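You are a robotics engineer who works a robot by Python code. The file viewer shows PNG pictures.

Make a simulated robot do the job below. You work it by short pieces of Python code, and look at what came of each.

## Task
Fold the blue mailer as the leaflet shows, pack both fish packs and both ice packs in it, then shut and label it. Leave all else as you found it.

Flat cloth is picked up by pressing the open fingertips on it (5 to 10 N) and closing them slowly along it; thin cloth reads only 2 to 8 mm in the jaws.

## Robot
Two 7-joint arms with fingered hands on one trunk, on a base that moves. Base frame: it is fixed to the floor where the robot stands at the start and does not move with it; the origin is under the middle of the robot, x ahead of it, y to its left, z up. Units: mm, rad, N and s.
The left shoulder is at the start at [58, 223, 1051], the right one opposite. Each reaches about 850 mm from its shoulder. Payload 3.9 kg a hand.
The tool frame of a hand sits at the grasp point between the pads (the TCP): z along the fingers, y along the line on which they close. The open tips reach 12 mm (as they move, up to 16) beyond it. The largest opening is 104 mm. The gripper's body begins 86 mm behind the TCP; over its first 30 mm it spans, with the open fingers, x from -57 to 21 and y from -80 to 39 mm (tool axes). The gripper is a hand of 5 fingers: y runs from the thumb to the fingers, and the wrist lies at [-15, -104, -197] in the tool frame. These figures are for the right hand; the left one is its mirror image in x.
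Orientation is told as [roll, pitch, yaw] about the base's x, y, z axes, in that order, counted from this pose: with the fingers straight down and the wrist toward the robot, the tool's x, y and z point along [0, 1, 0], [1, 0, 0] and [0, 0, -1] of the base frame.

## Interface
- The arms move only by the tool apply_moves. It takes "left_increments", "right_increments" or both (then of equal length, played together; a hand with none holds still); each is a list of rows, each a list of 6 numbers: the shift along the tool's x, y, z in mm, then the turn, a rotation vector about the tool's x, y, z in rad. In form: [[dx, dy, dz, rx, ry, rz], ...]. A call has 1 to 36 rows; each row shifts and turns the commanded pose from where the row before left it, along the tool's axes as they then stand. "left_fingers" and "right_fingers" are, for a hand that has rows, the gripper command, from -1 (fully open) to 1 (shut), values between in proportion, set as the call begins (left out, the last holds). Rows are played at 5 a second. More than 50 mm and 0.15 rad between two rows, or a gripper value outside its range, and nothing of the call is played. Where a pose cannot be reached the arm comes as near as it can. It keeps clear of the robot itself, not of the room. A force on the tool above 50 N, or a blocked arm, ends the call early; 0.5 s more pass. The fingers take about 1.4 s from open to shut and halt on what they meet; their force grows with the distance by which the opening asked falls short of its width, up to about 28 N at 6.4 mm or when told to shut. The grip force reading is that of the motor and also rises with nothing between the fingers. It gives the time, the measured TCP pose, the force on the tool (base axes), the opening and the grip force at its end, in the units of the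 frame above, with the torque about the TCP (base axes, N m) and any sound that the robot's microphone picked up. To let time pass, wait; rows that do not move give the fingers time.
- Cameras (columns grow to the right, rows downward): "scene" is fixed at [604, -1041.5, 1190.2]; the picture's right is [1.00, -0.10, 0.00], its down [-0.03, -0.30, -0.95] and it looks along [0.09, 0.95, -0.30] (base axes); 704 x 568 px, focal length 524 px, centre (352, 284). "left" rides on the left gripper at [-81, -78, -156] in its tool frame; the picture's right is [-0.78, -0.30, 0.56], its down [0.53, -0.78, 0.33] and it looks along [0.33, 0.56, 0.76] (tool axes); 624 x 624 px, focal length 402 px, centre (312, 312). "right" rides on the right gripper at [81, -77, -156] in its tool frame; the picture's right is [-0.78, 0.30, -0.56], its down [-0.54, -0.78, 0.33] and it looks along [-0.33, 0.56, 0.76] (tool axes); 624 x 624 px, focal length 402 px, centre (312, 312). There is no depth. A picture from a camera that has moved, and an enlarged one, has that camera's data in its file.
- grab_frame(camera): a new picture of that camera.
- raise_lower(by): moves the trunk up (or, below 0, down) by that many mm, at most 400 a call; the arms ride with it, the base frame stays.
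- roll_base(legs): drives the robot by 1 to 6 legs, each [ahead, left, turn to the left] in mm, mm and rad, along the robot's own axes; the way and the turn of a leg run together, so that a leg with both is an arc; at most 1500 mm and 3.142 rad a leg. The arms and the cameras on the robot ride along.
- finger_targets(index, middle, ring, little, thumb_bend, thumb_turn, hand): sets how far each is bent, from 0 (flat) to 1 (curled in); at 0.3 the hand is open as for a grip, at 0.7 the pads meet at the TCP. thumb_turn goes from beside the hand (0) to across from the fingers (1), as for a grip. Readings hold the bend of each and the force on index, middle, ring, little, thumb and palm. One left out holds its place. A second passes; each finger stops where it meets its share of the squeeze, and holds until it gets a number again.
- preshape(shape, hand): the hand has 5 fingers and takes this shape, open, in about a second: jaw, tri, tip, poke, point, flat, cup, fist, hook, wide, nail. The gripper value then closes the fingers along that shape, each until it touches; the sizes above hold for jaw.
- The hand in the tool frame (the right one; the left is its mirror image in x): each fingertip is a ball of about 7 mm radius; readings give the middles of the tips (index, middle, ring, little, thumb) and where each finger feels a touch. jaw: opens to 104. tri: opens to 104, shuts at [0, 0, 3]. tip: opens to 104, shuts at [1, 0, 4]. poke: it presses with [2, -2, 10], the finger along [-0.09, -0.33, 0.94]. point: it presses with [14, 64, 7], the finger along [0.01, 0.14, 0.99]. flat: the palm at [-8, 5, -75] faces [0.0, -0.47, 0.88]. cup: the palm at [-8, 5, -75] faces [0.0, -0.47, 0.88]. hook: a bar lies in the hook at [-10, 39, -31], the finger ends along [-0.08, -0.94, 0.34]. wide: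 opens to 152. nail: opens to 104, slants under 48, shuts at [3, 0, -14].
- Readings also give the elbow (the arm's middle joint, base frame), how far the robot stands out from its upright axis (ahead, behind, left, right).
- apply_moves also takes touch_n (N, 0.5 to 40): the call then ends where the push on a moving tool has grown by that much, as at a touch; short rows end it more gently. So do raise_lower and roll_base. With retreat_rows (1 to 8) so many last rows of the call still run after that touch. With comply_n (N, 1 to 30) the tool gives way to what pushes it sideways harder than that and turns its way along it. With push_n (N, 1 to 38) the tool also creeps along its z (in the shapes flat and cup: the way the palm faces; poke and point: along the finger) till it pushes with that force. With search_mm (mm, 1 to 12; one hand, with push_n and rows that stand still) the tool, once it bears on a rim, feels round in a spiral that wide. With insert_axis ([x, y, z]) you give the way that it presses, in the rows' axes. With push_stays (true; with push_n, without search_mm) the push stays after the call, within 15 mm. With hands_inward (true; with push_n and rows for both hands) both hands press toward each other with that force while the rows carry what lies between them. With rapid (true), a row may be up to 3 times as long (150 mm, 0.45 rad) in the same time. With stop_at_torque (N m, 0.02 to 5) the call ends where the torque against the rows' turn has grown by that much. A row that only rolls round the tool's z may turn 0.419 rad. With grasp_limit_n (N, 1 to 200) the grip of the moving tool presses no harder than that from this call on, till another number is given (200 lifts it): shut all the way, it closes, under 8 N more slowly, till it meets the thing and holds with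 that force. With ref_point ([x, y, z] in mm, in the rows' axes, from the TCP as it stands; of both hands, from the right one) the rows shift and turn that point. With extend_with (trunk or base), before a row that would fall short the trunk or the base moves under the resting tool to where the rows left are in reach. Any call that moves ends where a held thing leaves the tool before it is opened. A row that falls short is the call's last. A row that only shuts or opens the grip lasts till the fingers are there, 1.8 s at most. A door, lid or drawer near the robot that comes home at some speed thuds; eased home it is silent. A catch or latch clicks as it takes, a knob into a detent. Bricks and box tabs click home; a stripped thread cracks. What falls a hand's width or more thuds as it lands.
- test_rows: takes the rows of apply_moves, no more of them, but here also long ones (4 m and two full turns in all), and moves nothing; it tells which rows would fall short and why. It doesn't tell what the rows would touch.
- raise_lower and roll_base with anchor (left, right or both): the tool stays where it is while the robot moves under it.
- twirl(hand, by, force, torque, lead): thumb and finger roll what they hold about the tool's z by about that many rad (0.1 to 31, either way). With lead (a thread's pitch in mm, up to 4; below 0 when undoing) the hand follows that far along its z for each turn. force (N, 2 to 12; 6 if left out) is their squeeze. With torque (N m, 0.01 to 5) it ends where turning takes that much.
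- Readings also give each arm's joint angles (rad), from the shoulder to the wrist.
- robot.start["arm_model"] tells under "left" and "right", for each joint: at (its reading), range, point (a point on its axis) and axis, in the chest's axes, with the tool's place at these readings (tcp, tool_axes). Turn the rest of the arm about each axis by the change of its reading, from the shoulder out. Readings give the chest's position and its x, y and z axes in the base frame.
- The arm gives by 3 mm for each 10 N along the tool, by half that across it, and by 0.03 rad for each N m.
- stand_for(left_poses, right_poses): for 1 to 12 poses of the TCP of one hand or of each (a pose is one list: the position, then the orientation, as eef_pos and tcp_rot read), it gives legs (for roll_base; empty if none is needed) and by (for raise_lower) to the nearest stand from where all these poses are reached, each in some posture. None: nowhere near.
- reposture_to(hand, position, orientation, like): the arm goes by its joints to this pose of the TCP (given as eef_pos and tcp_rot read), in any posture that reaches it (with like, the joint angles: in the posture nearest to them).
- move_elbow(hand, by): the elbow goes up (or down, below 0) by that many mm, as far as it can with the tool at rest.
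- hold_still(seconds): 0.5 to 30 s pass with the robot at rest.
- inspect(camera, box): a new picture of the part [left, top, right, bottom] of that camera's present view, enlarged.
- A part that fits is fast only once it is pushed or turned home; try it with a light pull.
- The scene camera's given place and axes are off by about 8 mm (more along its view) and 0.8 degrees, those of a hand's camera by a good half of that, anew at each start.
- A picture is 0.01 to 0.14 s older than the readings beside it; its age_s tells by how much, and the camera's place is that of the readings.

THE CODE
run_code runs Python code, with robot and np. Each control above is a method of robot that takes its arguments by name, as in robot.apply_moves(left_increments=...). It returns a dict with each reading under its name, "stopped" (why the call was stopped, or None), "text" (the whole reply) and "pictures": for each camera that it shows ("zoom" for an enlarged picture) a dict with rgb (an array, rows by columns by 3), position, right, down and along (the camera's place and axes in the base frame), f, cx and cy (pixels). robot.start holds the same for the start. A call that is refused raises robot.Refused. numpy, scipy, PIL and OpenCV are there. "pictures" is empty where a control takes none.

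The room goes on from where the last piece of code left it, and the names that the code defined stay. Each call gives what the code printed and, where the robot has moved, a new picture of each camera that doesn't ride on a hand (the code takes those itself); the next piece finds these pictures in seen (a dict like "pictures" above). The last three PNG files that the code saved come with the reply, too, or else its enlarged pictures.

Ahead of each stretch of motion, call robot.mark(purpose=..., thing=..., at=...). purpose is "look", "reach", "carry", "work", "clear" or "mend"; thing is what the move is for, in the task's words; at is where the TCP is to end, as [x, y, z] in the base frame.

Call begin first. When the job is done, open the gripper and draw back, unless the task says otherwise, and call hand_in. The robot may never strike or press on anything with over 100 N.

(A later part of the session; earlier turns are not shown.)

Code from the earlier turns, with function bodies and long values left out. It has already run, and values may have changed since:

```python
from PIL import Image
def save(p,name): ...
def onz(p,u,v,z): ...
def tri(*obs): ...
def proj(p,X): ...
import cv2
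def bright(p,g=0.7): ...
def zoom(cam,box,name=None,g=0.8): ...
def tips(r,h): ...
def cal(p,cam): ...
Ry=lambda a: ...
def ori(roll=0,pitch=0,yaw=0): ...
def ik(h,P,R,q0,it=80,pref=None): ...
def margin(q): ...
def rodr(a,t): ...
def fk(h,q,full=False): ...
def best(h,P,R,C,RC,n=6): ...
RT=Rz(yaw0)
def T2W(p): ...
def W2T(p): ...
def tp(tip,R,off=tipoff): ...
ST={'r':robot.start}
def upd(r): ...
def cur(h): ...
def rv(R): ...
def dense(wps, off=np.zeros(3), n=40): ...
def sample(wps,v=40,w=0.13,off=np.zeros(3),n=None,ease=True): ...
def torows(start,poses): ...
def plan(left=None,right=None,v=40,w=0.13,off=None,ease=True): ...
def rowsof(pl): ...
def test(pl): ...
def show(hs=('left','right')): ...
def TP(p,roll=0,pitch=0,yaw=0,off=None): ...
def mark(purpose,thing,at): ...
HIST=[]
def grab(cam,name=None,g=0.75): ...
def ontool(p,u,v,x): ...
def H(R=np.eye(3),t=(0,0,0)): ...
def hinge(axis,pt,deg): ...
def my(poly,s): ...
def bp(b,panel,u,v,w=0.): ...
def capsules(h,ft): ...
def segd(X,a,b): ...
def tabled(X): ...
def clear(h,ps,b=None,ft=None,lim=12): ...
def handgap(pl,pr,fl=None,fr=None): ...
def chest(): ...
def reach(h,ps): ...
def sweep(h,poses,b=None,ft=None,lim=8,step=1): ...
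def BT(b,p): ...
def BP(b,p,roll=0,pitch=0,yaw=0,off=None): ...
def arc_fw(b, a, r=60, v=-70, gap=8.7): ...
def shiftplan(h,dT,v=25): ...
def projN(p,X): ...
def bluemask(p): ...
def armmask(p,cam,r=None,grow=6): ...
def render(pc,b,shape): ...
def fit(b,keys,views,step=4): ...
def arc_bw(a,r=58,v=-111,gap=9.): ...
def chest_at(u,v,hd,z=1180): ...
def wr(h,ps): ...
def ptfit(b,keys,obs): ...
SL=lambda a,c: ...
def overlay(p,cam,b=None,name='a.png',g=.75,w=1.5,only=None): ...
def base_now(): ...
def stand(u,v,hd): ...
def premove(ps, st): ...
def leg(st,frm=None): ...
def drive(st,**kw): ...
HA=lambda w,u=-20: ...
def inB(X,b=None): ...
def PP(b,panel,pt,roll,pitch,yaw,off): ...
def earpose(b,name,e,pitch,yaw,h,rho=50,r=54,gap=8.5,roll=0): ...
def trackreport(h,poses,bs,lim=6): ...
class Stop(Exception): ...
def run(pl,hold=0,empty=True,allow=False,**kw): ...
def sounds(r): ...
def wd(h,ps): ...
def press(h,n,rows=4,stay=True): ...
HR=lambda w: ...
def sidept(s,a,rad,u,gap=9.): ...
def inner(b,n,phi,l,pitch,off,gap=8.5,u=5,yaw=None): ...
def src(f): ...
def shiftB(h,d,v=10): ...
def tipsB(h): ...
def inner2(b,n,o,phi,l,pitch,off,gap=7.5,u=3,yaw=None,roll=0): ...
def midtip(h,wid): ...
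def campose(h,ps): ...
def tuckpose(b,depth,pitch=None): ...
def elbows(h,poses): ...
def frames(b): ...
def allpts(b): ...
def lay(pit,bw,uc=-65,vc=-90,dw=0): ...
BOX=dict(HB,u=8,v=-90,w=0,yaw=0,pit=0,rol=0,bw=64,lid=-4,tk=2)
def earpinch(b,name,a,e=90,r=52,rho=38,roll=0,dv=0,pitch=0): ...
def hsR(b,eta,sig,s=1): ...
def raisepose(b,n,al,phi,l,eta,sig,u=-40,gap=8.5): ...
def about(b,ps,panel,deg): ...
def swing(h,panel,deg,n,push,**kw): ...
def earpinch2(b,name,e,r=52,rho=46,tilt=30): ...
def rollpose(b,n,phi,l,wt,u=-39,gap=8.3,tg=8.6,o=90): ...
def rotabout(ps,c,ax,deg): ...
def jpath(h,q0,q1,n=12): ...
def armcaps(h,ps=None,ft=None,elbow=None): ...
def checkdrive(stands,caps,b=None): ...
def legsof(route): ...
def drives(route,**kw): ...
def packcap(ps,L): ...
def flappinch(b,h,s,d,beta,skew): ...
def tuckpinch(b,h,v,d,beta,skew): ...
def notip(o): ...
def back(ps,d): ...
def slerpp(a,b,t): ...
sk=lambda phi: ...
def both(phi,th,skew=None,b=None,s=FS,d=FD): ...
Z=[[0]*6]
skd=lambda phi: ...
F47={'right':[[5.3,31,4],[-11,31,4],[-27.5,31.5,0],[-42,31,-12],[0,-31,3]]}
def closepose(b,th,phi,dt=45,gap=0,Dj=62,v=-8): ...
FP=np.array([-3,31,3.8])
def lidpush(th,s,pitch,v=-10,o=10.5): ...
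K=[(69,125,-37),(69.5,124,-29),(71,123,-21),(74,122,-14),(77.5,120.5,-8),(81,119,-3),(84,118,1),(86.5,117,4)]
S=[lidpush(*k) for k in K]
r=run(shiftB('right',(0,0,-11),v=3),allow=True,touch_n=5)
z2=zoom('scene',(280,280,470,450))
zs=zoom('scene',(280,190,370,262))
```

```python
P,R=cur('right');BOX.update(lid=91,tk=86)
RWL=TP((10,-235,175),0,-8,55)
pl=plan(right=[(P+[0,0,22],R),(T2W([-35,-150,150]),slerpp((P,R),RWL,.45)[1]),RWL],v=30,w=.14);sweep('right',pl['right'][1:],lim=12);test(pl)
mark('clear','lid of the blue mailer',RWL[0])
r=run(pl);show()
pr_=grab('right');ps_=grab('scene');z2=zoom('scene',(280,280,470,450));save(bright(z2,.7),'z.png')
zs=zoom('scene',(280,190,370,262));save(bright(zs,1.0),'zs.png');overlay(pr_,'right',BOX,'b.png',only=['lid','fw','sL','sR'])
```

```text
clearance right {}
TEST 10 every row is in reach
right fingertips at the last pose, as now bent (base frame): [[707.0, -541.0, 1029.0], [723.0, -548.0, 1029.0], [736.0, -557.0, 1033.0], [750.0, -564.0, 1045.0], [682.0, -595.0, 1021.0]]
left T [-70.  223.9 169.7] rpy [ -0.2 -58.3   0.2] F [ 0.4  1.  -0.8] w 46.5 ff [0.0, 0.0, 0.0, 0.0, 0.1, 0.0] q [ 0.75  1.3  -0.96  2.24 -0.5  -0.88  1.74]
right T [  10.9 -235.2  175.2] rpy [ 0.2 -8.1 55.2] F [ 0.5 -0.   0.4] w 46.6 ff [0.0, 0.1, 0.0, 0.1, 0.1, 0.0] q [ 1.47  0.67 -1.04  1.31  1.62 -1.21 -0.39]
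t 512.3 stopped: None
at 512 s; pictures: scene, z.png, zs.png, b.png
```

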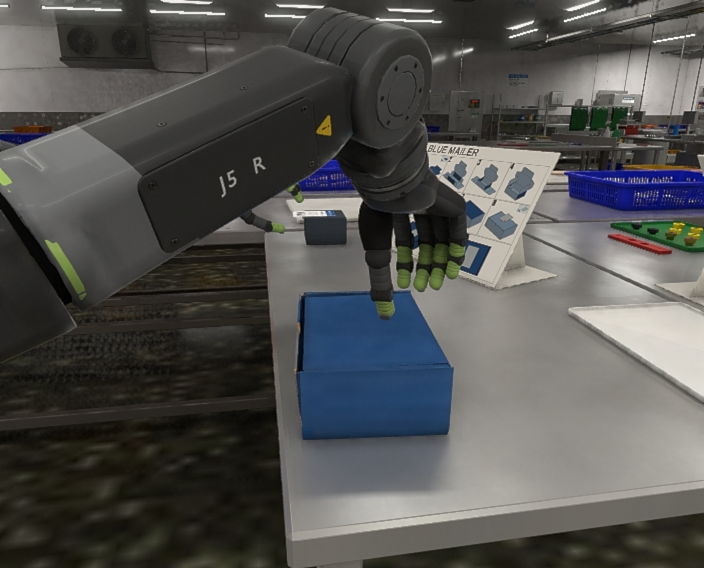

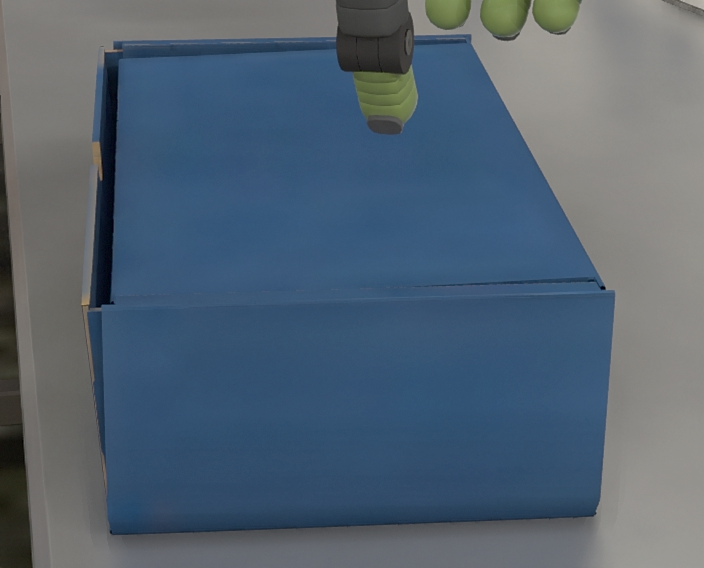

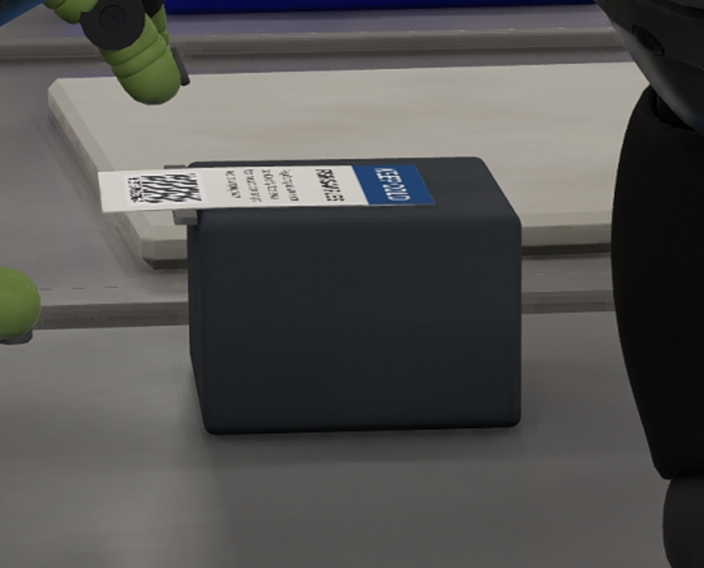

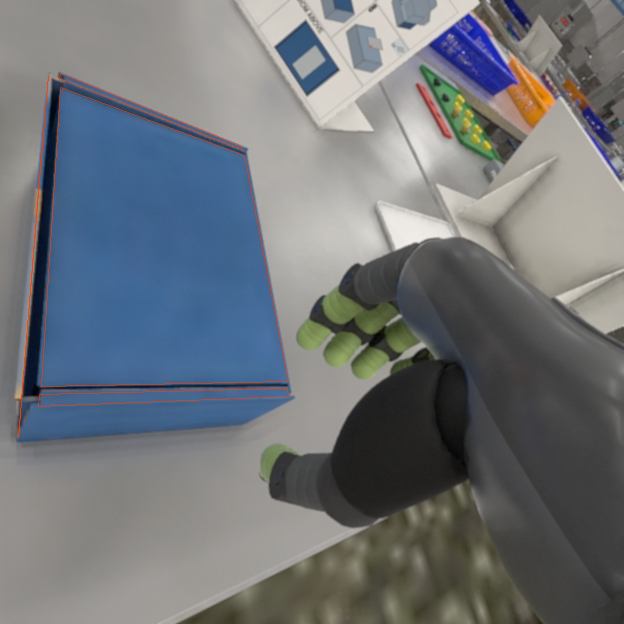

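```python
zc=cal(zs,'scene');zt=T2W([0,0,-3.2])[2]
for px in ((205,433),(521,426),(189,352)): print(W2T(onz(zc,*px,zt)).round(1))
def crop(p,c,hw=45,k=7):
    x0,y0=int(c[0]-hw),int(c[1]-hw);im=bright(p,.9)['rgb'][max(y0,0):y0+2*hw,max(x0,0):x0+2*hw]
    print('origin',max(x0,0),max(y0,0));return cv2.resize(im,None,fx=k,fy=k,interpolation=cv2.INTER_CUBIC)
Image.fromarray(crop(HIST[197][2],(92,150),48,7)).save('c1.png');Image.fromarray(crop(HIST[190][2],(107,98),48,7)).save('c2.png')
```

```text
[ -3.8 692.2  -3.2]
[106.2 687.2  -3.2]
[  0.7 821.   -3.2]
origin 44 102
origin 59 50
at 512 s; pictures: c1.png, c2.png
```

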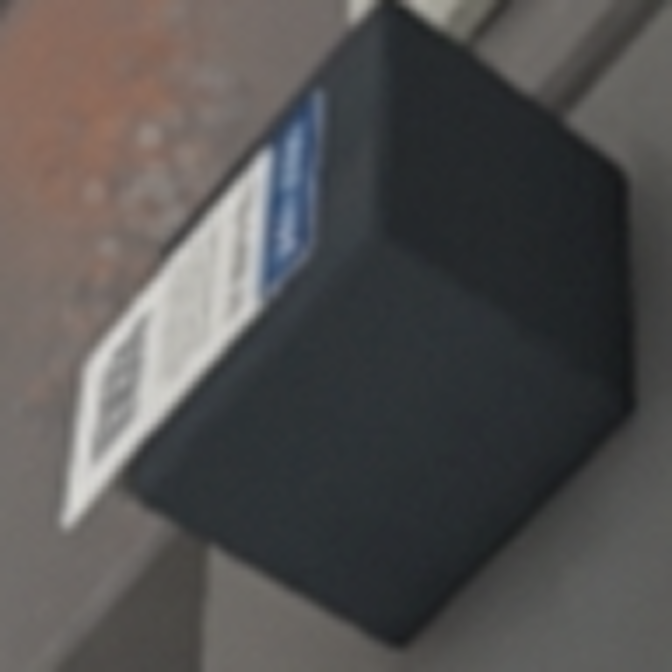

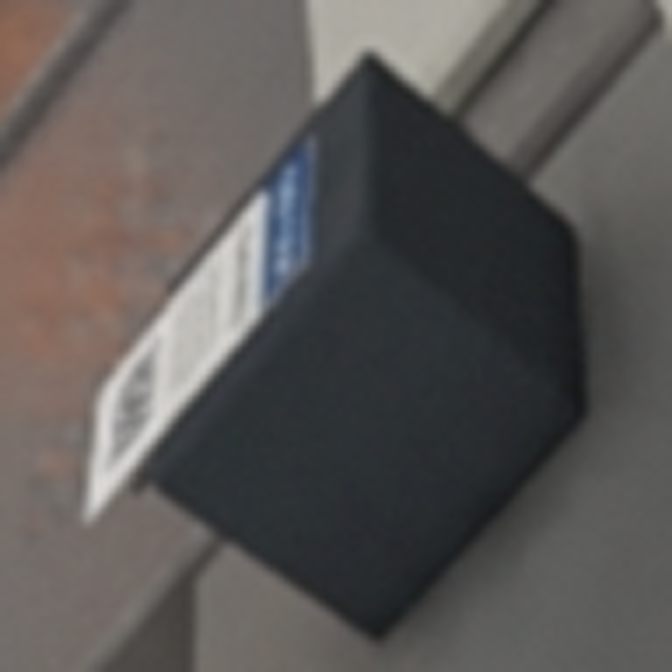

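```python
p1=cal(HIST[197][2],'left');p2=cal(HIST[190][2],'left')
f1=lambda x,y:(44+x/7,102+y/7);f2=lambda x,y:(59+x/7,50+y/7)
LC4={}
for nm,a,b_,c in (('free-right',(103,211),(62,534),(84,527)),('free-left',(98,172),(85,358),(96,392)),('far-left',(418,165),(325,88),(316,132)),('far-right',(435,204),(316,252),(311,262))):
    X,e=tri((zc,*a),(p1,*f1(*b_)),(p2,*f2(*c)));LC4[nm]=W2T(X);print(nm,W2T(X).round(1),e)
for nm,a,b_,c in (('bot-front-right',(205,433),None,None),('bot-back-right',(521,426),(400,650),(378,642)),('top-back-right',(521,217),(378,240),(372,238))):
    if b_: X,e=tri((zc,*a),(p1,*f1(*b_)),(p2,*f2(*c)));print(nm,W2T(X).round(1),e)
```

```text
free-right [-37.  693.   74.8] [0.4, 1.8, 2.0]
free-left [-34.4 772.9  75.2] [1.1, 2.2, 2.7]
far-left [ 80.7 767.8  74.9] [0.2, 1.1, 1.1]
far-right [ 76.7 691.5  73.9] [1.1, 1.7, 1.7]
bot-back-right [ 77.4 530.   46.6] [11.5, 12.9, 12.1]
top-back-right [102.8 666.   73.1] [1.5, 1.1, 1.0]
at 512 s; pictures: none, as the robot has not moved
```

```python
for st in ((-575,120,0),(-595,100,0),(-560,160,0)):
    print(st)
    for nm,h,ps in (('pre','left',TP((-95,731,100),0,-65,0)),('pick','left',TP((-28,731,75),0,-75,-1)),('pull','left',TP((-100,731,125),0,-75,-1)),('mid','left',TP((-70,330,150),0,-70,-1)),('place','left',TP((-41,-77,107),0,-60,-4.6)),('wait','right',cur('right')),('press','right',TP((40,-105,92),0,-8,55))):
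        q=premove(ps,st);rr=reach(h,q);print('  ',nm,wd(h,q),rr[:2] if rr else None)
```

```text
(-575, 120, 0)
   pre 502 (0.79, [0.37, 0.39, 1.04, 1.43, 1.55, -1.06, -1.29])
   pick 568 (0.84, [0.51, 0.43, 0.92, 1.03, 1.88, -1.03, -1.75])
   pull 511 (0.83, [0.3, 0.43, 0.97, 1.39, 1.88, -0.97, -1.46])
   mid 307 (0.26, [0.03, 0.26, -0.14, 2.26, -0.53, -0.4, 0.7])
   place 514 (0.14, [0.79, -0.26, -1.24, 1.37, -1.0, -1.25, 1.35])
   wait 562 (0.62, [1.47, 0.93, -0.99, 1.07, 1.86, -1.38, -0.85])
   press 540 (0.68, [1.14, 0.62, -0.63, 1.22, 1.42, -1.33, -0.65])
(-595, 100, 0)
   pre 527 (0.96, [0.23, 0.6, 0.79, 1.29, 1.91, -0.81, -1.4])
   pick 593 (0.79, [0.61, 0.51, 0.9, 0.83, 1.89, -1.06, -1.84])
   pull 536 (0.9, [0.37, 0.49, 0.94, 1.24, 1.9, -0.99, -1.52])
   mid 325 (0.32, [0.07, 0.15, -0.01, 2.19, -0.12, -0.32, 0.26])
   place 511 (0.18, [0.78, -0.22, -1.18, 1.39, -1.0, -1.19, 1.34])
   wait 572 (0.54, [1.39, 0.79, -0.76, 1.01, 1.66, -1.47, -0.83])
   press 556 (0.79, [1.26, 0.61, -0.84, 1.12, 1.52, -1.22, -0.66])
(-560, 160, 0)
   pre 463 (0.72, [0.24, 0.32, 0.99, 1.62, 1.57, -0.98, -1.22])
   pick 532 (0.77, [0.34, 0.37, 0.82, 1.26, 1.99, -0.89, -1.7])
   pull 473 (0.72, [0.24, 0.32, 0.99, 1.58, 1.82, -0.96, -1.39])
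   mid 297 (0.22, [-0.05, -0.17, -0.05, 2.29, 0.12, -0.32, -0.29])
   place 537 (0.03, [0.83, -0.37, -1.31, 1.23, -0.99, -1.31, 1.41])
   wait 568 (0.48, [1.35, 0.92, -0.73, 1.03, 1.74, -1.52, -0.91])
   press 536 (0.67, [1.11, 0.71, -0.61, 1.24, 1.48, -1.34, -0.71])
at 512 s; pictures: none, as the robot has not moved
```

```python
for st in ((-597,300,0),(-597,420,0),(-597,520,0)):
    print(st)
    W=[cur('left')]+[premove(p,st) for p in (TP((-110,725,130),0,-55,0),TP((-70,731,85),0,-72,-1),TP((-28,731,75),0,-72,-1),TP((-90,731,130),0,-72,-1))]
    pp=sample(W,v=25);E=elbows('left',pp)
    for e_ in E[::3]+[E[-1]]: print('  ',e_)
    test(dict(left=pp))
for st in ((-597,-80,0),(-597,-200,0)):
    q=premove(TP((-41,-77,107),0,-58,-4.6),st);print(st,wd('left',q),elbows('left',sample([cur('left'),q],v=25))[-1])
```

```text
(-597, 300, 0)
   ([-512.0, 462.0, 217.0], 0, [0.69, 1.33, -0.91, 2.25, -0.52, -0.87, 1.76])
   ([-563.0, 476.0, 287.0], 0, [0.51, 1.6, -0.86, 2.24, -0.72, -0.79, 2.14])
   ([-571.0, 476.0, 295.0], 0, [0.57, 1.64, -1.08, 2.08, -1.05, -0.79, 2.5])
   ([-526.0, 459.0, 193.0], 0, [0.46, 1.3, -0.97, 1.7, -1.47, -0.91, 2.7])
   ([-540.0, 464.0, 208.0], 0, [0.35, 1.35, -0.81, 1.79, -1.42, -0.87, 2.66])
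   ([-556.0, 473.0, 246.0], 0, [0.22, 1.48, -0.74, 1.92, -1.35, -0.96, 2.65])
TEST 15 every row is in reach
left fingertips at the last pose, as now bent (base frame): [[562.0, 11.0, 1013.0], [561.0, 28.0, 1012.0], [556.0, 44.0, 1014.0], [545.0, 58.0, 1020.0], [542.0, 15.0, 954.0]]
(-597, 420, 0)
   ([-508.0, 460.0, 211.0], 0, [0.68, 1.31, -0.92, 2.27, -0.52, -0.9, 1.74])
   ([-533.0, 460.0, 195.0], 0, [0.38, 1.31, -0.83, 2.25, -0.85, -0.93, 1.94])
   ([-522.0, 414.0, 101.0], 0, [0.27, 0.98, -0.66, 1.88, -1.37, -0.78, 2.2])
   ([-544.0, 410.0, 92.0], 0, [0.14, 0.96, -0.45, 2.0, -1.28, -0.68, 2.06])
   ([-574.0, 409.0, 88.0], 0, [-0.02, 0.94, -0.27, 2.13, -1.21, -0.63, 1.95])
TEST 12 every row is in reach
left fingertips at the last pose, as now bent (base frame): [[572.0, -109.0, 1012.0], [571.0, -92.0, 1011.0], [566.0, -75.0, 1014.0], [554.0, -62.0, 1019.0], [552.0, -104.0, 954.0]]
(-597, 520, 0)
   ([-499.0, 456.0, 202.0], 0, [0.71, 1.27, -0.92, 2.27, -0.49, -0.92, 1.69])
   ([-480.0, 428.0, 143.0], 0, [0.59, 1.07, -0.86, 2.39, -0.5, -1.11, 1.45])
   ([-505.0, 387.0, 72.0], 0, [0.32, 0.86, -0.77, 2.2, -0.97, -0.94, 1.59])
   ([-491.0, 339.0, 33.0], 0, [0.33, 0.66, -0.67, 1.87, -1.33, -0.72, 1.86])
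   ([-528.0, 350.0, 32.0], 0, [0.19, 0.7, -0.54, 2.14, -1.14, -0.73, 1.6])
   ([-536.0, 349.0, 30.0], 0, [0.15, 0.69, -0.51, 2.19, -1.12, -0.72, 1.56])
TEST 14 every row is in reach
left fingertips at the last pose, as now bent (base frame): [[581.0, -209.0, 1012.0], [579.0, -192.0, 1011.0], [575.0, -175.0, 1013.0], [563.0, -162.0, 1019.0], [560.0, -204.0, 953.0]]
(-597, -80, 0) 398 ([-405.0, 203.0, 10.0], 0, [0.58, 0.22, -0.92, 1.91, -0.81, -1.03, 1.11])
(-597, -200, 0) 357 ([-433.0, 319.0, 44.0], 0, [0.55, 0.59, -0.84, 2.07, -0.66, -0.94, 1.25])
at 512 s; pictures: scene
```

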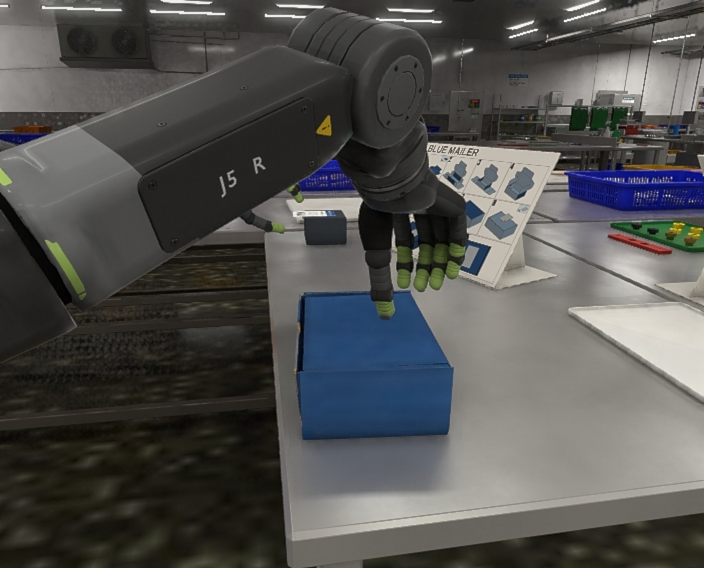

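```python
zb=zoom('scene',(130,150,330,310));save(bright(zb,.9),'z.png')
im=bright(HIST[190][2],.9)['rgb'][0:280,0:160];Image.fromarray(cv2.resize(im,None,fx=3,fy=3,interpolation=cv2.INTER_CUBIC)).save('c1.png')
print(ST['r']['stands out'])
```

```text
[677.0, 390.0, 608.0, 491.0]
at 512 s; pictures: z.png, c1.png
```

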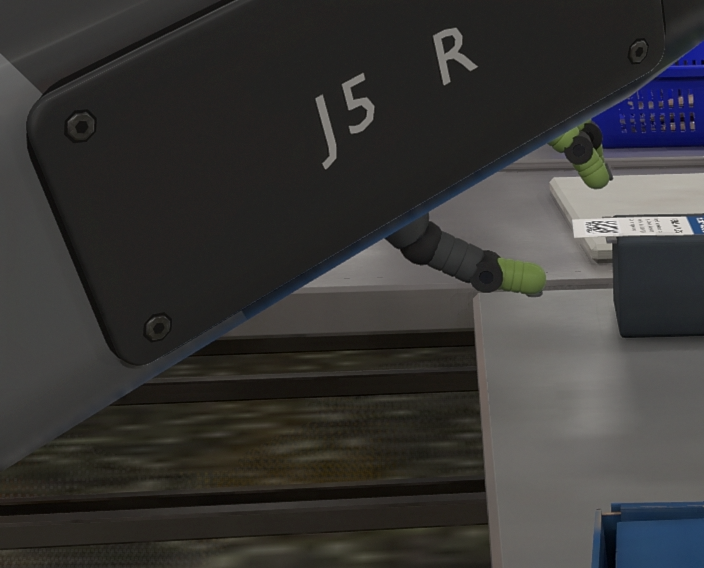

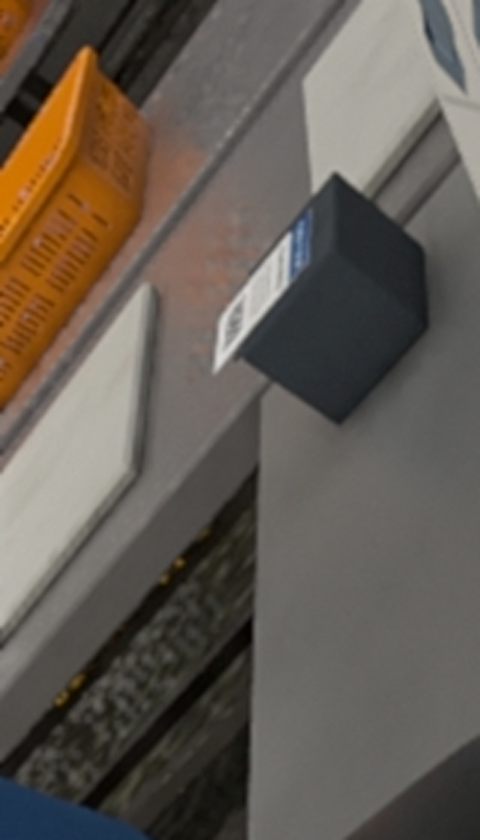

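```python
sc=cal([p for c,t,p in HIST if c=='scene' and t<370][-1],'scene');zc=cal(zb,'scene')
print('table corner',tri((zc,474,295),(p2,260/3,397/3)));print(W2T(tri((zc,474,295),(p2,260/3,397/3))[0]).round(0),W2T(onz(zc,474,295,zt)).round(0))
for nm,a,b_ in (('board near',(196,222),(138/3,462/3)),('board far',(207,201),(150/3,282/3))):
    X,e=tri((sc,*a),(p2,*b_));print(nm,W2T(X).round(0),e)
X,e=tri((zc,551,178),(p2,303/3,82/3));print('board2 far',W2T(X).round(0),e)
for w_ in (-30,-3): print(w_,W2T(onz(zc,400,287,T2W([0,0,w_])[2])).round(0),W2T(onz(p2,130/3,540/3,T2W([0,0,w_])[2])).round(0))
```

```text
table corner (array([492. , 510.6, 852.3]), [1.8, 1.8])
[-114.  856.   -1.] [-114.  858.   -3.]
board near [-328. 1013.    3.] [2.2, 2.2]
board far [-326. 1363.   17.] [0.7, 0.7]
board2 far [ -26. 1345.   19.] [0.4, 0.4]
-30 [-182. 1025.  -30.] [-400.  992.  -30.]
-3 [-176.  898.   -3.] [-331.  890.   -3.]
at 512 s; pictures: none, as the robot has not moved
```

```python
st=(-597,360,0)
checkdrive([st],armcaps('left')+armcaps('right'))
mark('reach','label',T2W([-28,731,75]))
r=drive(st);print(r['stopped'])
PRE=TP((-88,731,100),0,-66,-1)
pl=plan(left=[TP((-92,712,135),0,-62,0),PRE],v=24);test(pl)
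r=run(pl);show();print(W2T(np.array(r['left_elbow'])).round(0))
pl_=grab('left','l.png');zs=zoom('scene',(250,180,370,277));save(bright(zs,1.0),'zs.png')
```

```text
{'box': (80, 'thumb3', 0, 13), 'leg': (587, 0, 0)}
base T [-595.6  377.4] -0.5
None
TEST 6 every row is in reach
left fingertips at the last pose, as now bent (base frame): [[544.0, 381.0, 980.0], [542.0, 398.0, 979.0], [538.0, 415.0, 982.0], [527.0, 428.0, 989.0], [517.0, 386.0, 924.0]]
left T [-88.  729.4  98.1] rpy [  0.9 -66.1  -1.7] F [ 0.4 -0.4 -0.2] w 46.5 ff [0.0, 0.1, 0.1, 0.1, 0.1, 0.0] q [ 0.46  1.4  -1.02  2.07 -1.16 -0.97  2.33]
right T [ 10.4 203.  174.6] rpy [-0.1 -8.  53.8] F [-0.4 -0.1  0.7] w 46.6 ff [0.0, 0.0, 0.1, 0.0, 0.0, 0.0] q [ 1.47  0.67 -1.04  1.31  1.61 -1.21 -0.39]
t 517.2 stopped: None
[-523.  912.  224.]
at 517 s; pictures: scene, l.png, zs.png
```

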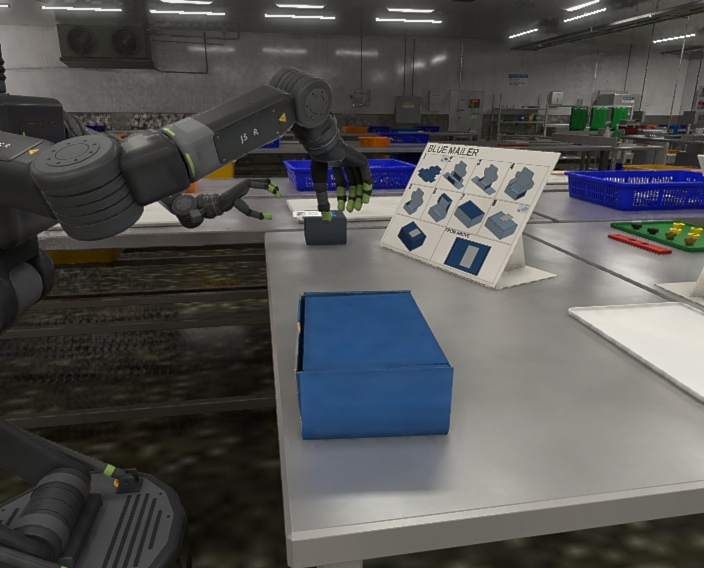

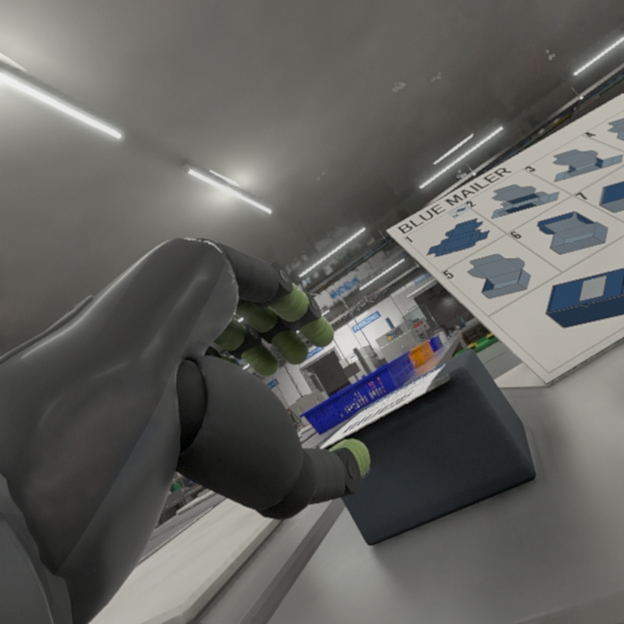

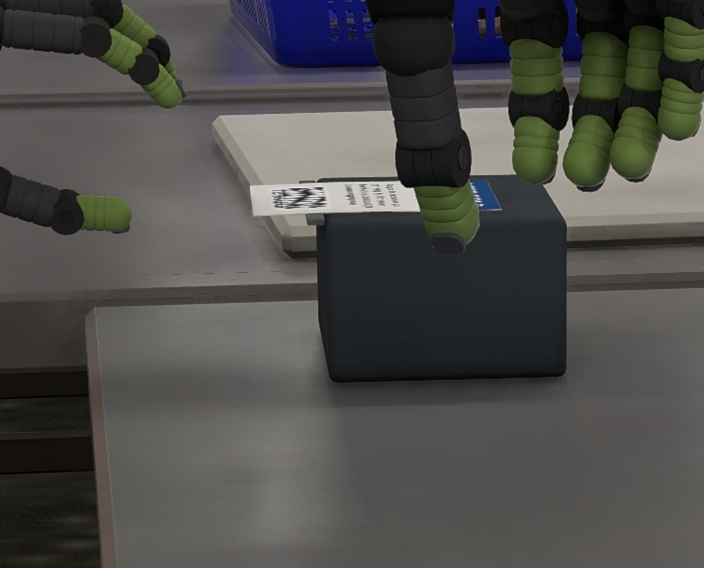

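```python
zl=zoom('left',(305,335,475,505));save(bright(zl,.85),'z.png')
zc=cal(zs,'scene');zlc=cal(zl,'left')
for nm,X in LC4.items(): print(nm,proj(zlc,T2W(X)).round(0),proj(zc,T2W(X)).round(0))
print([proj(zc,t).round(0).tolist() for t in tips(ST['r'],'left')],[W2T(t).round(1).tolist() for t in tips(ST['r'],'left')])
pr_=grab('right','r.png')
```

```text
free-right [480. 158.] [253. 215.]
free-left [ 59. 386.] [249. 183.]
far-left [251. 237.] [489. 181.]
far-right [538.  81.] [502. 212.]
[[169.0, 96.0], [167.0, 93.0], [162.0, 82.0], [137.0, 64.0], [118.0, 219.0]] [[-72.1, 723.5, 124.9], [-72.2, 740.2, 123.6], [-74.2, 756.3, 126.4], [-85.0, 771.2, 133.1], [-97.4, 729.9, 67.7]]
at 517 s; pictures: z.png, r.png
```

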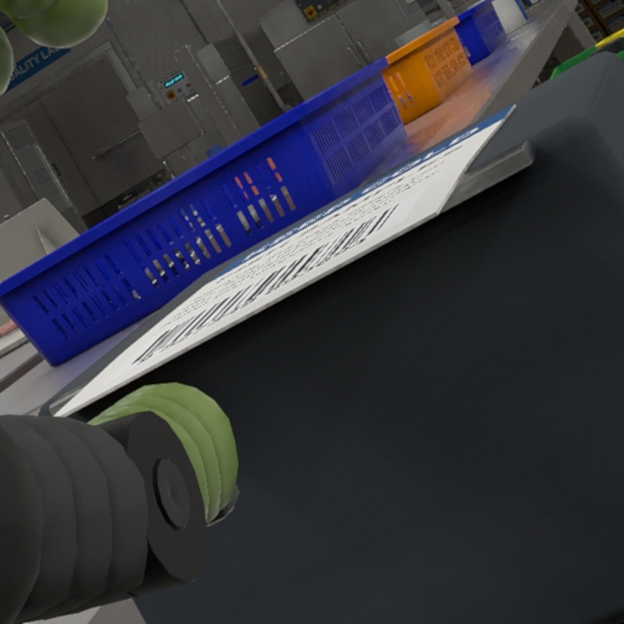

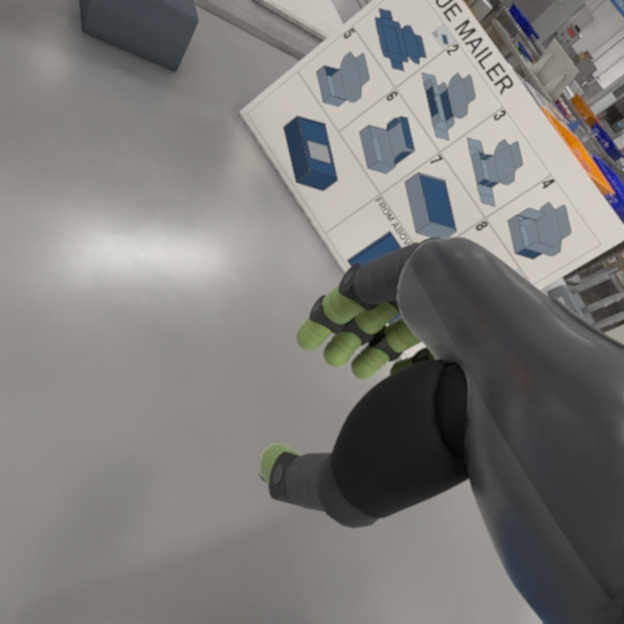

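```python
L4={}
for nm,a,b_ in (('free-right',(253,215),(439,213)),('free-left',(250,185),(52,416)),('far-right',(501,210),(515,105)),('far-left',(489,180),(205,285))):
    X,e=tri((zc,*a),(zlc,*b_));L4[nm]=W2T(X);print(nm,W2T(X).round(1),e)
print(np.linalg.norm(L4['free-right']-L4['far-right']),np.linalg.norm(L4['free-right']-L4['free-left']))
X,e=tri((zc,312,217),(zlc,527,150));print('plate right end',W2T(X).round(1),e)
```

```text
free-right [-36.5 702.9  71.8] [1.2, 1.2]
free-left [-33.5 777.5  72.5] [1.1, 1.1]
far-right [ 77.3 698.8  72.6] [0.8, 0.8]
far-left [ 83.  785.1  71.1] [0.9, 0.9]
113.89174684760971 74.6485766776569
plate right end [-10.5 690.5  72. ] [1.9, 1.9]
at 517 s; pictures: none, as the robot has not moved
```

```python
r=upd(robot.preshape(shape='tri',hand='left'));sounds(r);print(r['left_fingertips'],r['left_gripper_width'])
PINT=np.array([0,0,3.])
GL=TP((-24.5,740,72),0,-80,-2.1,off=PINT)
A0=back(GL,32)
pl=plan(left=[A0],v=14,w=.08);test(dict(left=pl['left']+[GL]))
print(elbows('left',pl['left']+[GL])[-1],clear('left',GL,lim=30,ft=F47['left']))
r=run(pl,left_fingers=0.5);show(('left',));print(r['left_fingertips'],W2T(np.array(r['left_elbow'])).round(0))
pl_=grab('left','l.png');zs=zoom('scene',(265,190,355,263));save(bright(zs,1.0),'zs.png')
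```

```text
[[-9.3, 57.8, 3.0], [9.1, 58.5, 4.0], [24.7, -7.4, -52.7], [35.4, -8.8, -58.4], [0.0, -59.1, 2.3]] 98.0
TEST 6 every row is in reach
left fingertips at the last pose, as now bent (base frame): [[600.0, 393.0, 984.0], [600.0, 411.0, 985.0], [531.0, 424.0, 930.0], [525.0, 435.0, 929.0], [578.0, 401.0, 869.0]]
([-489.0, 878.0, 130.0], 0, [0.43, 1.07, -0.89, 1.63, -1.62, -0.97, 2.63]) {}
left T [-59.3 741.3  80.9] rpy [ -1.3 -79.9  -1. ] F [-0.2  0.2 -0.4] w 28.4 ff [0.0, 0.0, 0.1, 0.0, 0.0, 0.0] q [ 0.46  1.2  -1.03  1.76 -1.53 -1.1   2.6 ]
t 519.9 stopped: None
[[-8.0, 19.8, 4.0], [8.8, 20.0, 3.6], [24.5, -6.8, -55.5], [37.2, -7.7, -61.6], [-0.7, -23.9, 3.0]] [-498.  894.  167.]
at 520 s; pictures: scene, l.png, zs.png
```

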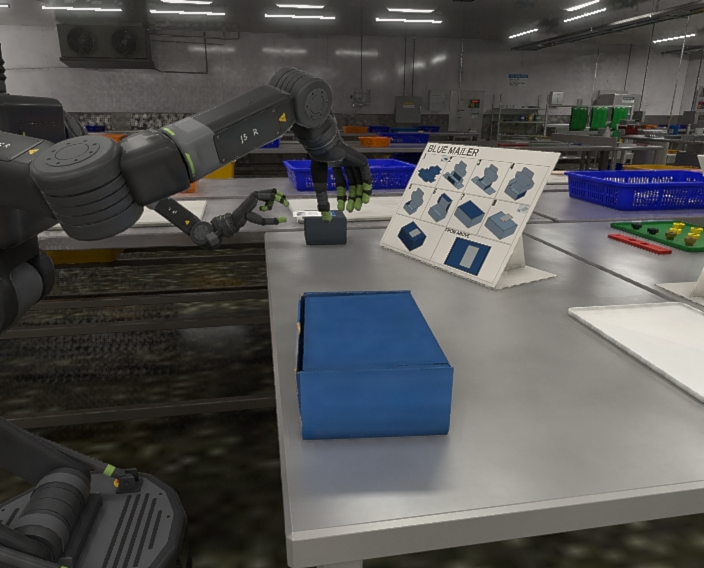

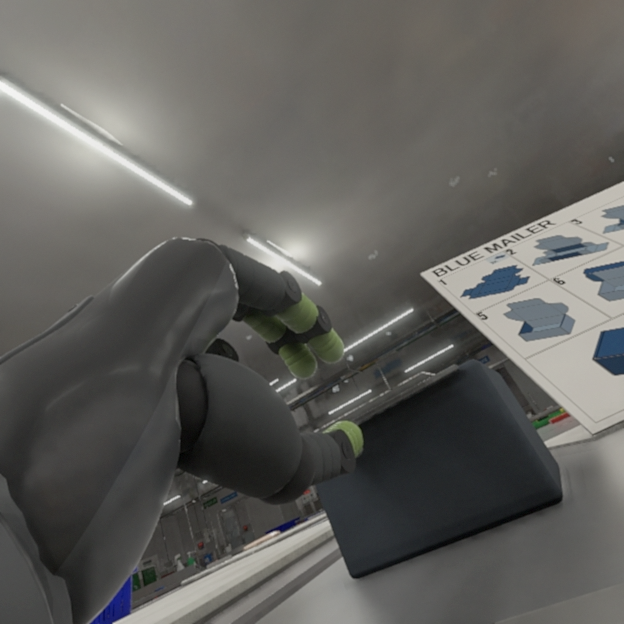

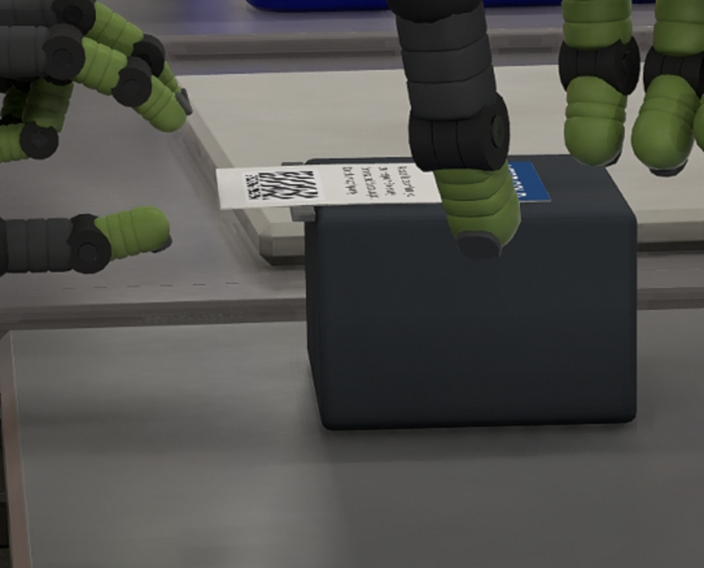

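```python
PINT=np.array([0,-1.5,3.3])
GL=TP((-25,740,71.6),0,-80,-2.1,off=PINT)
r=run(plan(left=[GL],v=9),touch_n=3,allow=True);show(('left',))
if r['stopped'] is None:
    r=upd(robot.apply_moves(left_increments=Z*2,left_fingers=1.0,grasp_limit_n=10));sounds(r)
    if r['left_finger forces'][4]<6:
        r=upd(robot.apply_moves(left_increments=Z,left_fingers=1.0));sounds(r)
show(('left',));print(r['left_fingertips'],r['left_touch'],[W2T(t).round(1).tolist() for t in tips(ST['r'],'left')])
pl_=grab('left','l.png');zs=zoom('scene',(265,190,355,263));save(bright(zs,1.0),'zs.png')
```

```text
left T [-28.3 740.9  73.1] rpy [ -1.1 -79.7  -1. ] F [ 0.2 -0.2  0.1] w 27.2 ff [0.1, 0.0, 0.0, 0.0, 0.0, 0.0] q [ 0.52  1.12 -1.03  1.64 -1.56 -1.03  2.63]
t 521.7 stopped: None
left T [-28.2 740.7  73.1] rpy [ -1.  -79.9  -1.2] F [-0.2 -1.1  1.8] w 0.2 ff [4.3, 6.0, 0.0, 0.0, 7.8, 0.0] q [ 0.52  1.11 -1.03  1.64 -1.56 -1.03  2.64]
t 524.4 stopped: None
[[-7.7, 4.3, 4.0], [9.1, 4.6, 3.7], [25.3, -6.2, -64.1], [35.6, -6.6, -69.8], [-0.4, -6.9, 2.0]] [[-8.2, -0.8, 4.9], [9.8, -0.7, 5.4], None, None, [-0.5, -2.0, 1.7]] [[-23.9, 732.8, 76.7], [-23.4, 749.6, 77.0], [-91.4, 768.4, 78.1], [-96.7, 779.0, 78.7], [-27.5, 740.2, 66.0]]
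at 524 s; pictures: scene, l.png, zs.png
```

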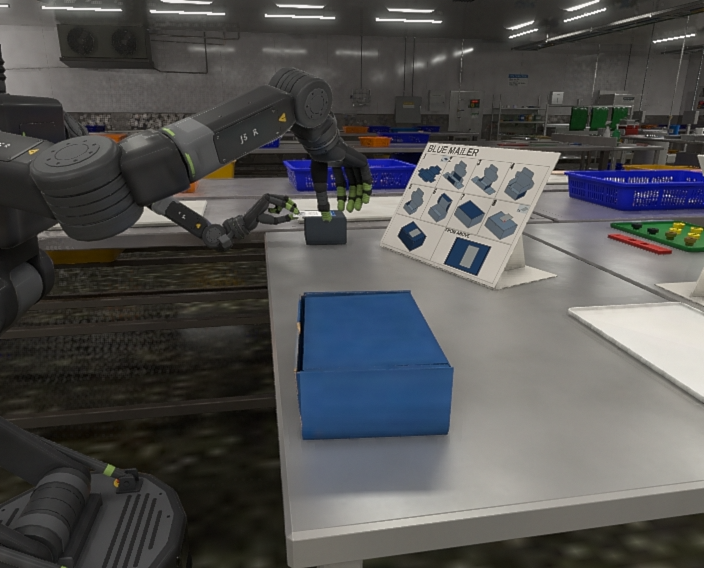

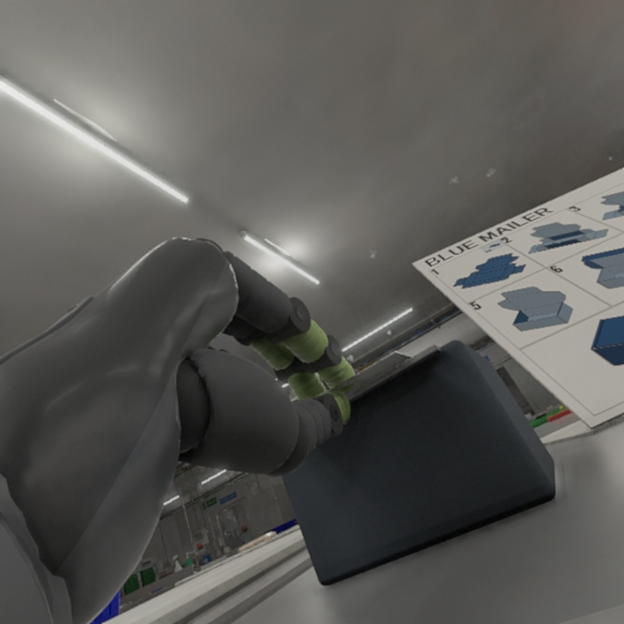

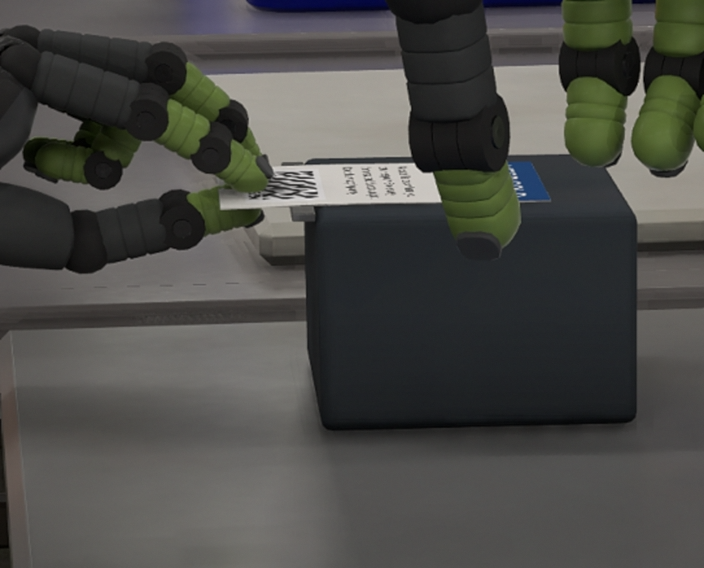

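```python
mark('work','label',T2W([-45,740,100]))
r=run(shiftplan('left',(-14,0,16),v=4),touch_n=6,allow=True,empty=False)
show(('left',));print(r['left_fingertips'],r['left_touch'],r['left_wrist_torque'])
pl_=grab('left','l.png');zs=zoom('scene',(265,185,355,258));save(bright(zs,1.0),'zs.png')
```

```text
> stopped in row 4 (left hand): the force on the tool changed by as much as was asked; the commanded pose now lies on the row's line, as far along as the tool got
left T [-31.3 739.8  75.5] rpy [ -1.4 -79.8  -0.9] F [-3.1 -0.2  1.5] w 0.2 ff [4.3, 5.2, 0.1, 0.1, 8.3, 0.1] q [ 0.51  1.12 -1.02  1.66 -1.56 -1.04  2.63]
t 525.6 stopped: stopped in row 4 (left hand): the force on the tool changed by as much as was asked; the commanded pose now lies on the row's line, as far along as the tool got
[[-7.7, 4.3, 4.0], [9.1, 4.6, 3.7], [25.3, -5.1, -64.9], [36.2, -5.5, -70.1], [-0.1, -7.0, 3.3]] [[-8.1, -1.4, 4.4], [9.2, -0.5, 4.0], None, None, [0.2, -2.0, 2.6]] [0.04, -0.02, -0.02]
at 526 s; pictures: scene, l.png, zs.png
```

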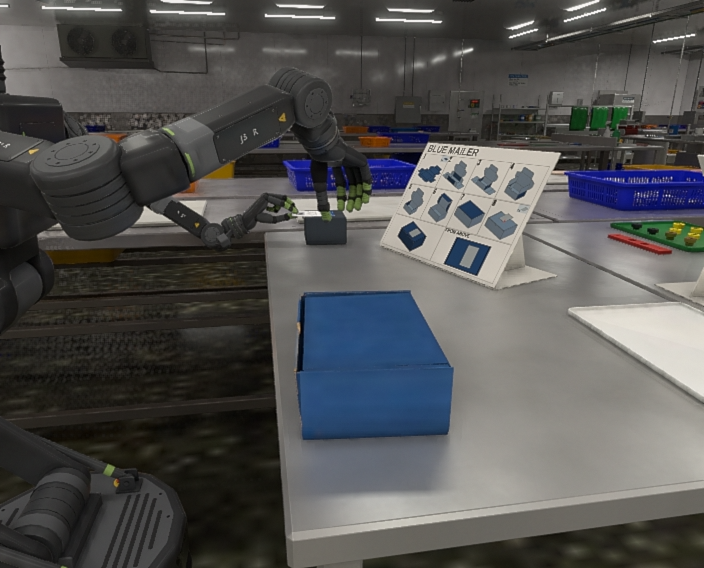

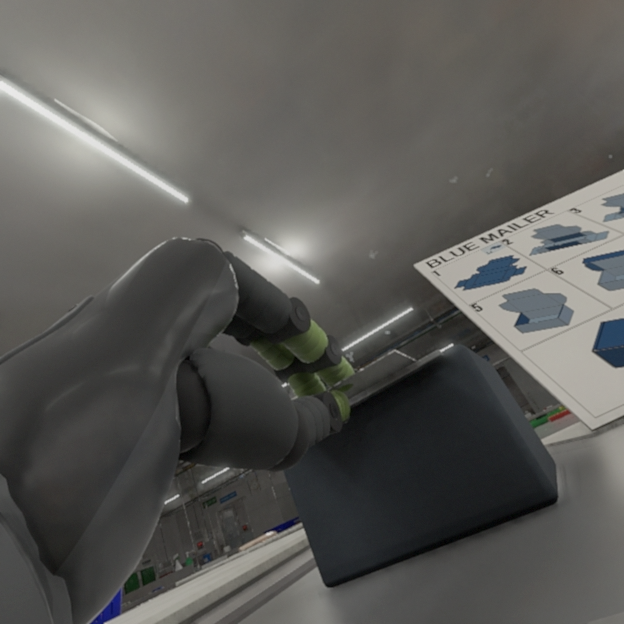

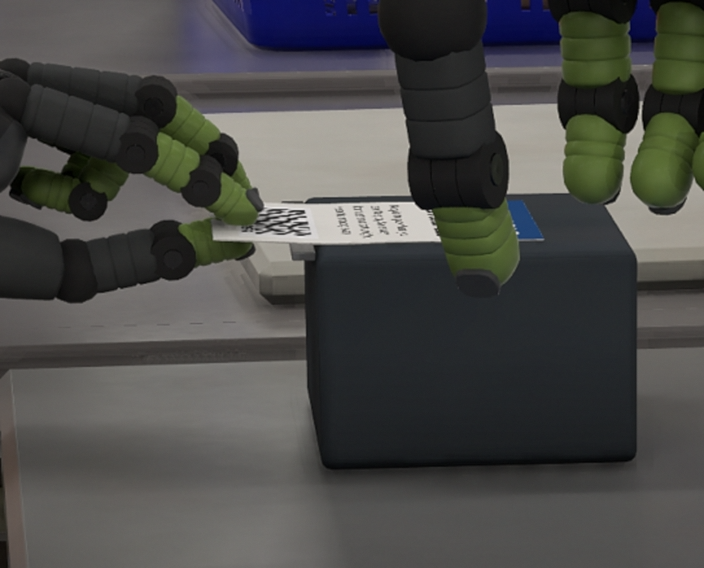

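```python
r=run(shiftplan('left',(-22,0,2),v=4),touch_n=12,allow=True,empty=False)
show(('left',));print(r['left_fingertips'],r['left_touch'],r['left_wrist_torque'])
pl_=grab('left','l.png');zs=zoom('scene',(265,185,355,258));save(bright(zs,1.0),'zs.png')
```

```text
> stopped in row 5 (left hand): the force on the tool changed by as much as was asked; the commanded pose now lies on the row's line, as far along as the tool got
left T [-37.1 742.3  74.5] rpy [ -1.1 -79.8  -1. ] F [-2.5  0.1  1.3] w 0.2 ff [4.2, 5.4, 0.0, 0.0, 8.6, 0.0] q [ 0.5   1.13 -1.02  1.67 -1.56 -1.04  2.62]
t 527.1 stopped: stopped in row 5 (left hand): the force on the tool changed by as much as was asked; the commanded pose now lies on the row's line, as far along as the tool got
[[-7.7, 4.3, 4.0], [9.1, 4.6, 3.7], [25.3, -5.1, -64.9], [36.2, -5.5, -70.1], [-0.1, -7.0, 3.3]] [[-7.6, -1.1, 5.6], [9.7, -1.0, 3.5], None, None, [0.3, -2.5, 2.0]] [0.0, -0.02, 0.0]
at 527 s; pictures: scene, l.png, zs.png
```

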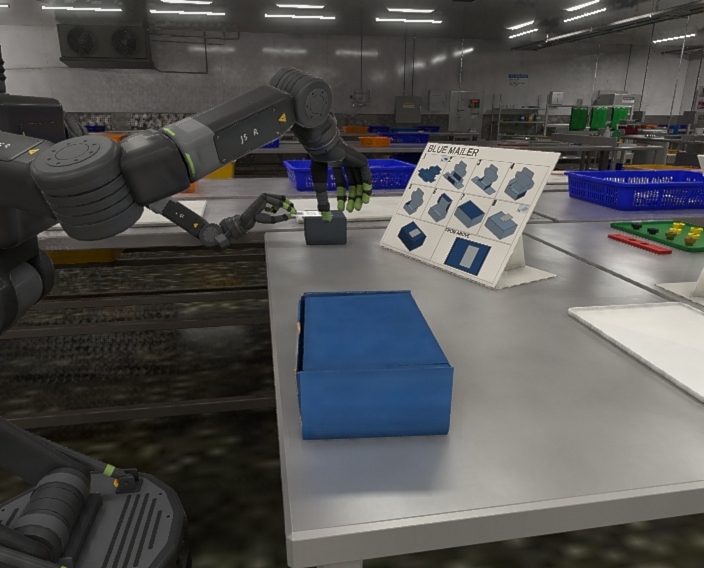

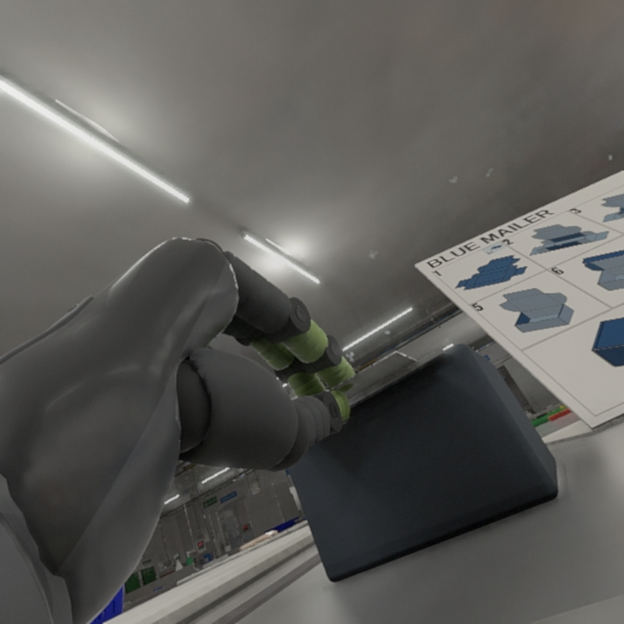

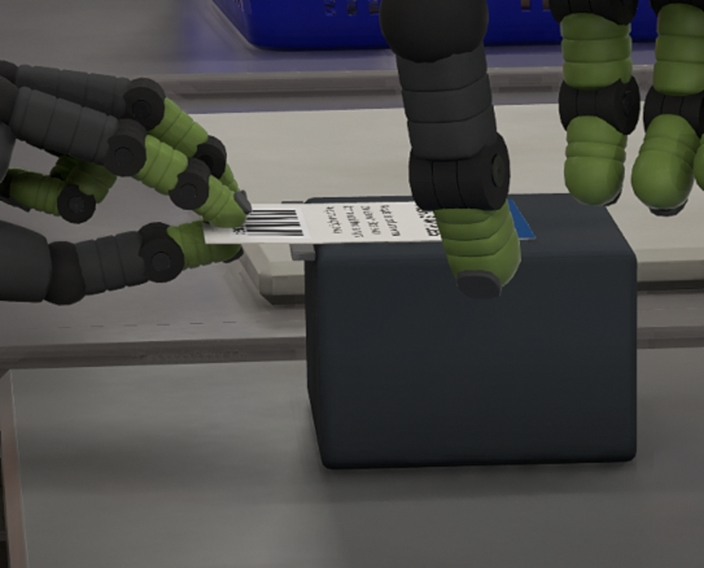

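```python
zs=zoom('scene',(280,202,316,231));save(bright(zs,1.0),'zs.png')
zl=zoom('left',(280,310,450,480));save(bright(zl,.6),'z.png')
zc=cal(zs,'scene');print([proj(zc,t).round(0).tolist() for t in tips(ST['r'],'left')],[W2T(t).round(1).tolist() for t in tips(ST['r'],'left')],zs['rgb'].shape,zs['f'])
```

```text
[[284.0, 224.0], [280.0, 205.0], [-124.0, 180.0], [-153.0, 167.0], [269.0, 280.0]] [[-32.7, 734.5, 78.1], [-32.4, 751.3, 78.3], [-100.9, 770.0, 80.9], [-105.7, 781.1, 81.4], [-35.1, 742.1, 67.0]] (568, 704, 3) 8388.9
at 527 s; pictures: zs.png, z.png
```

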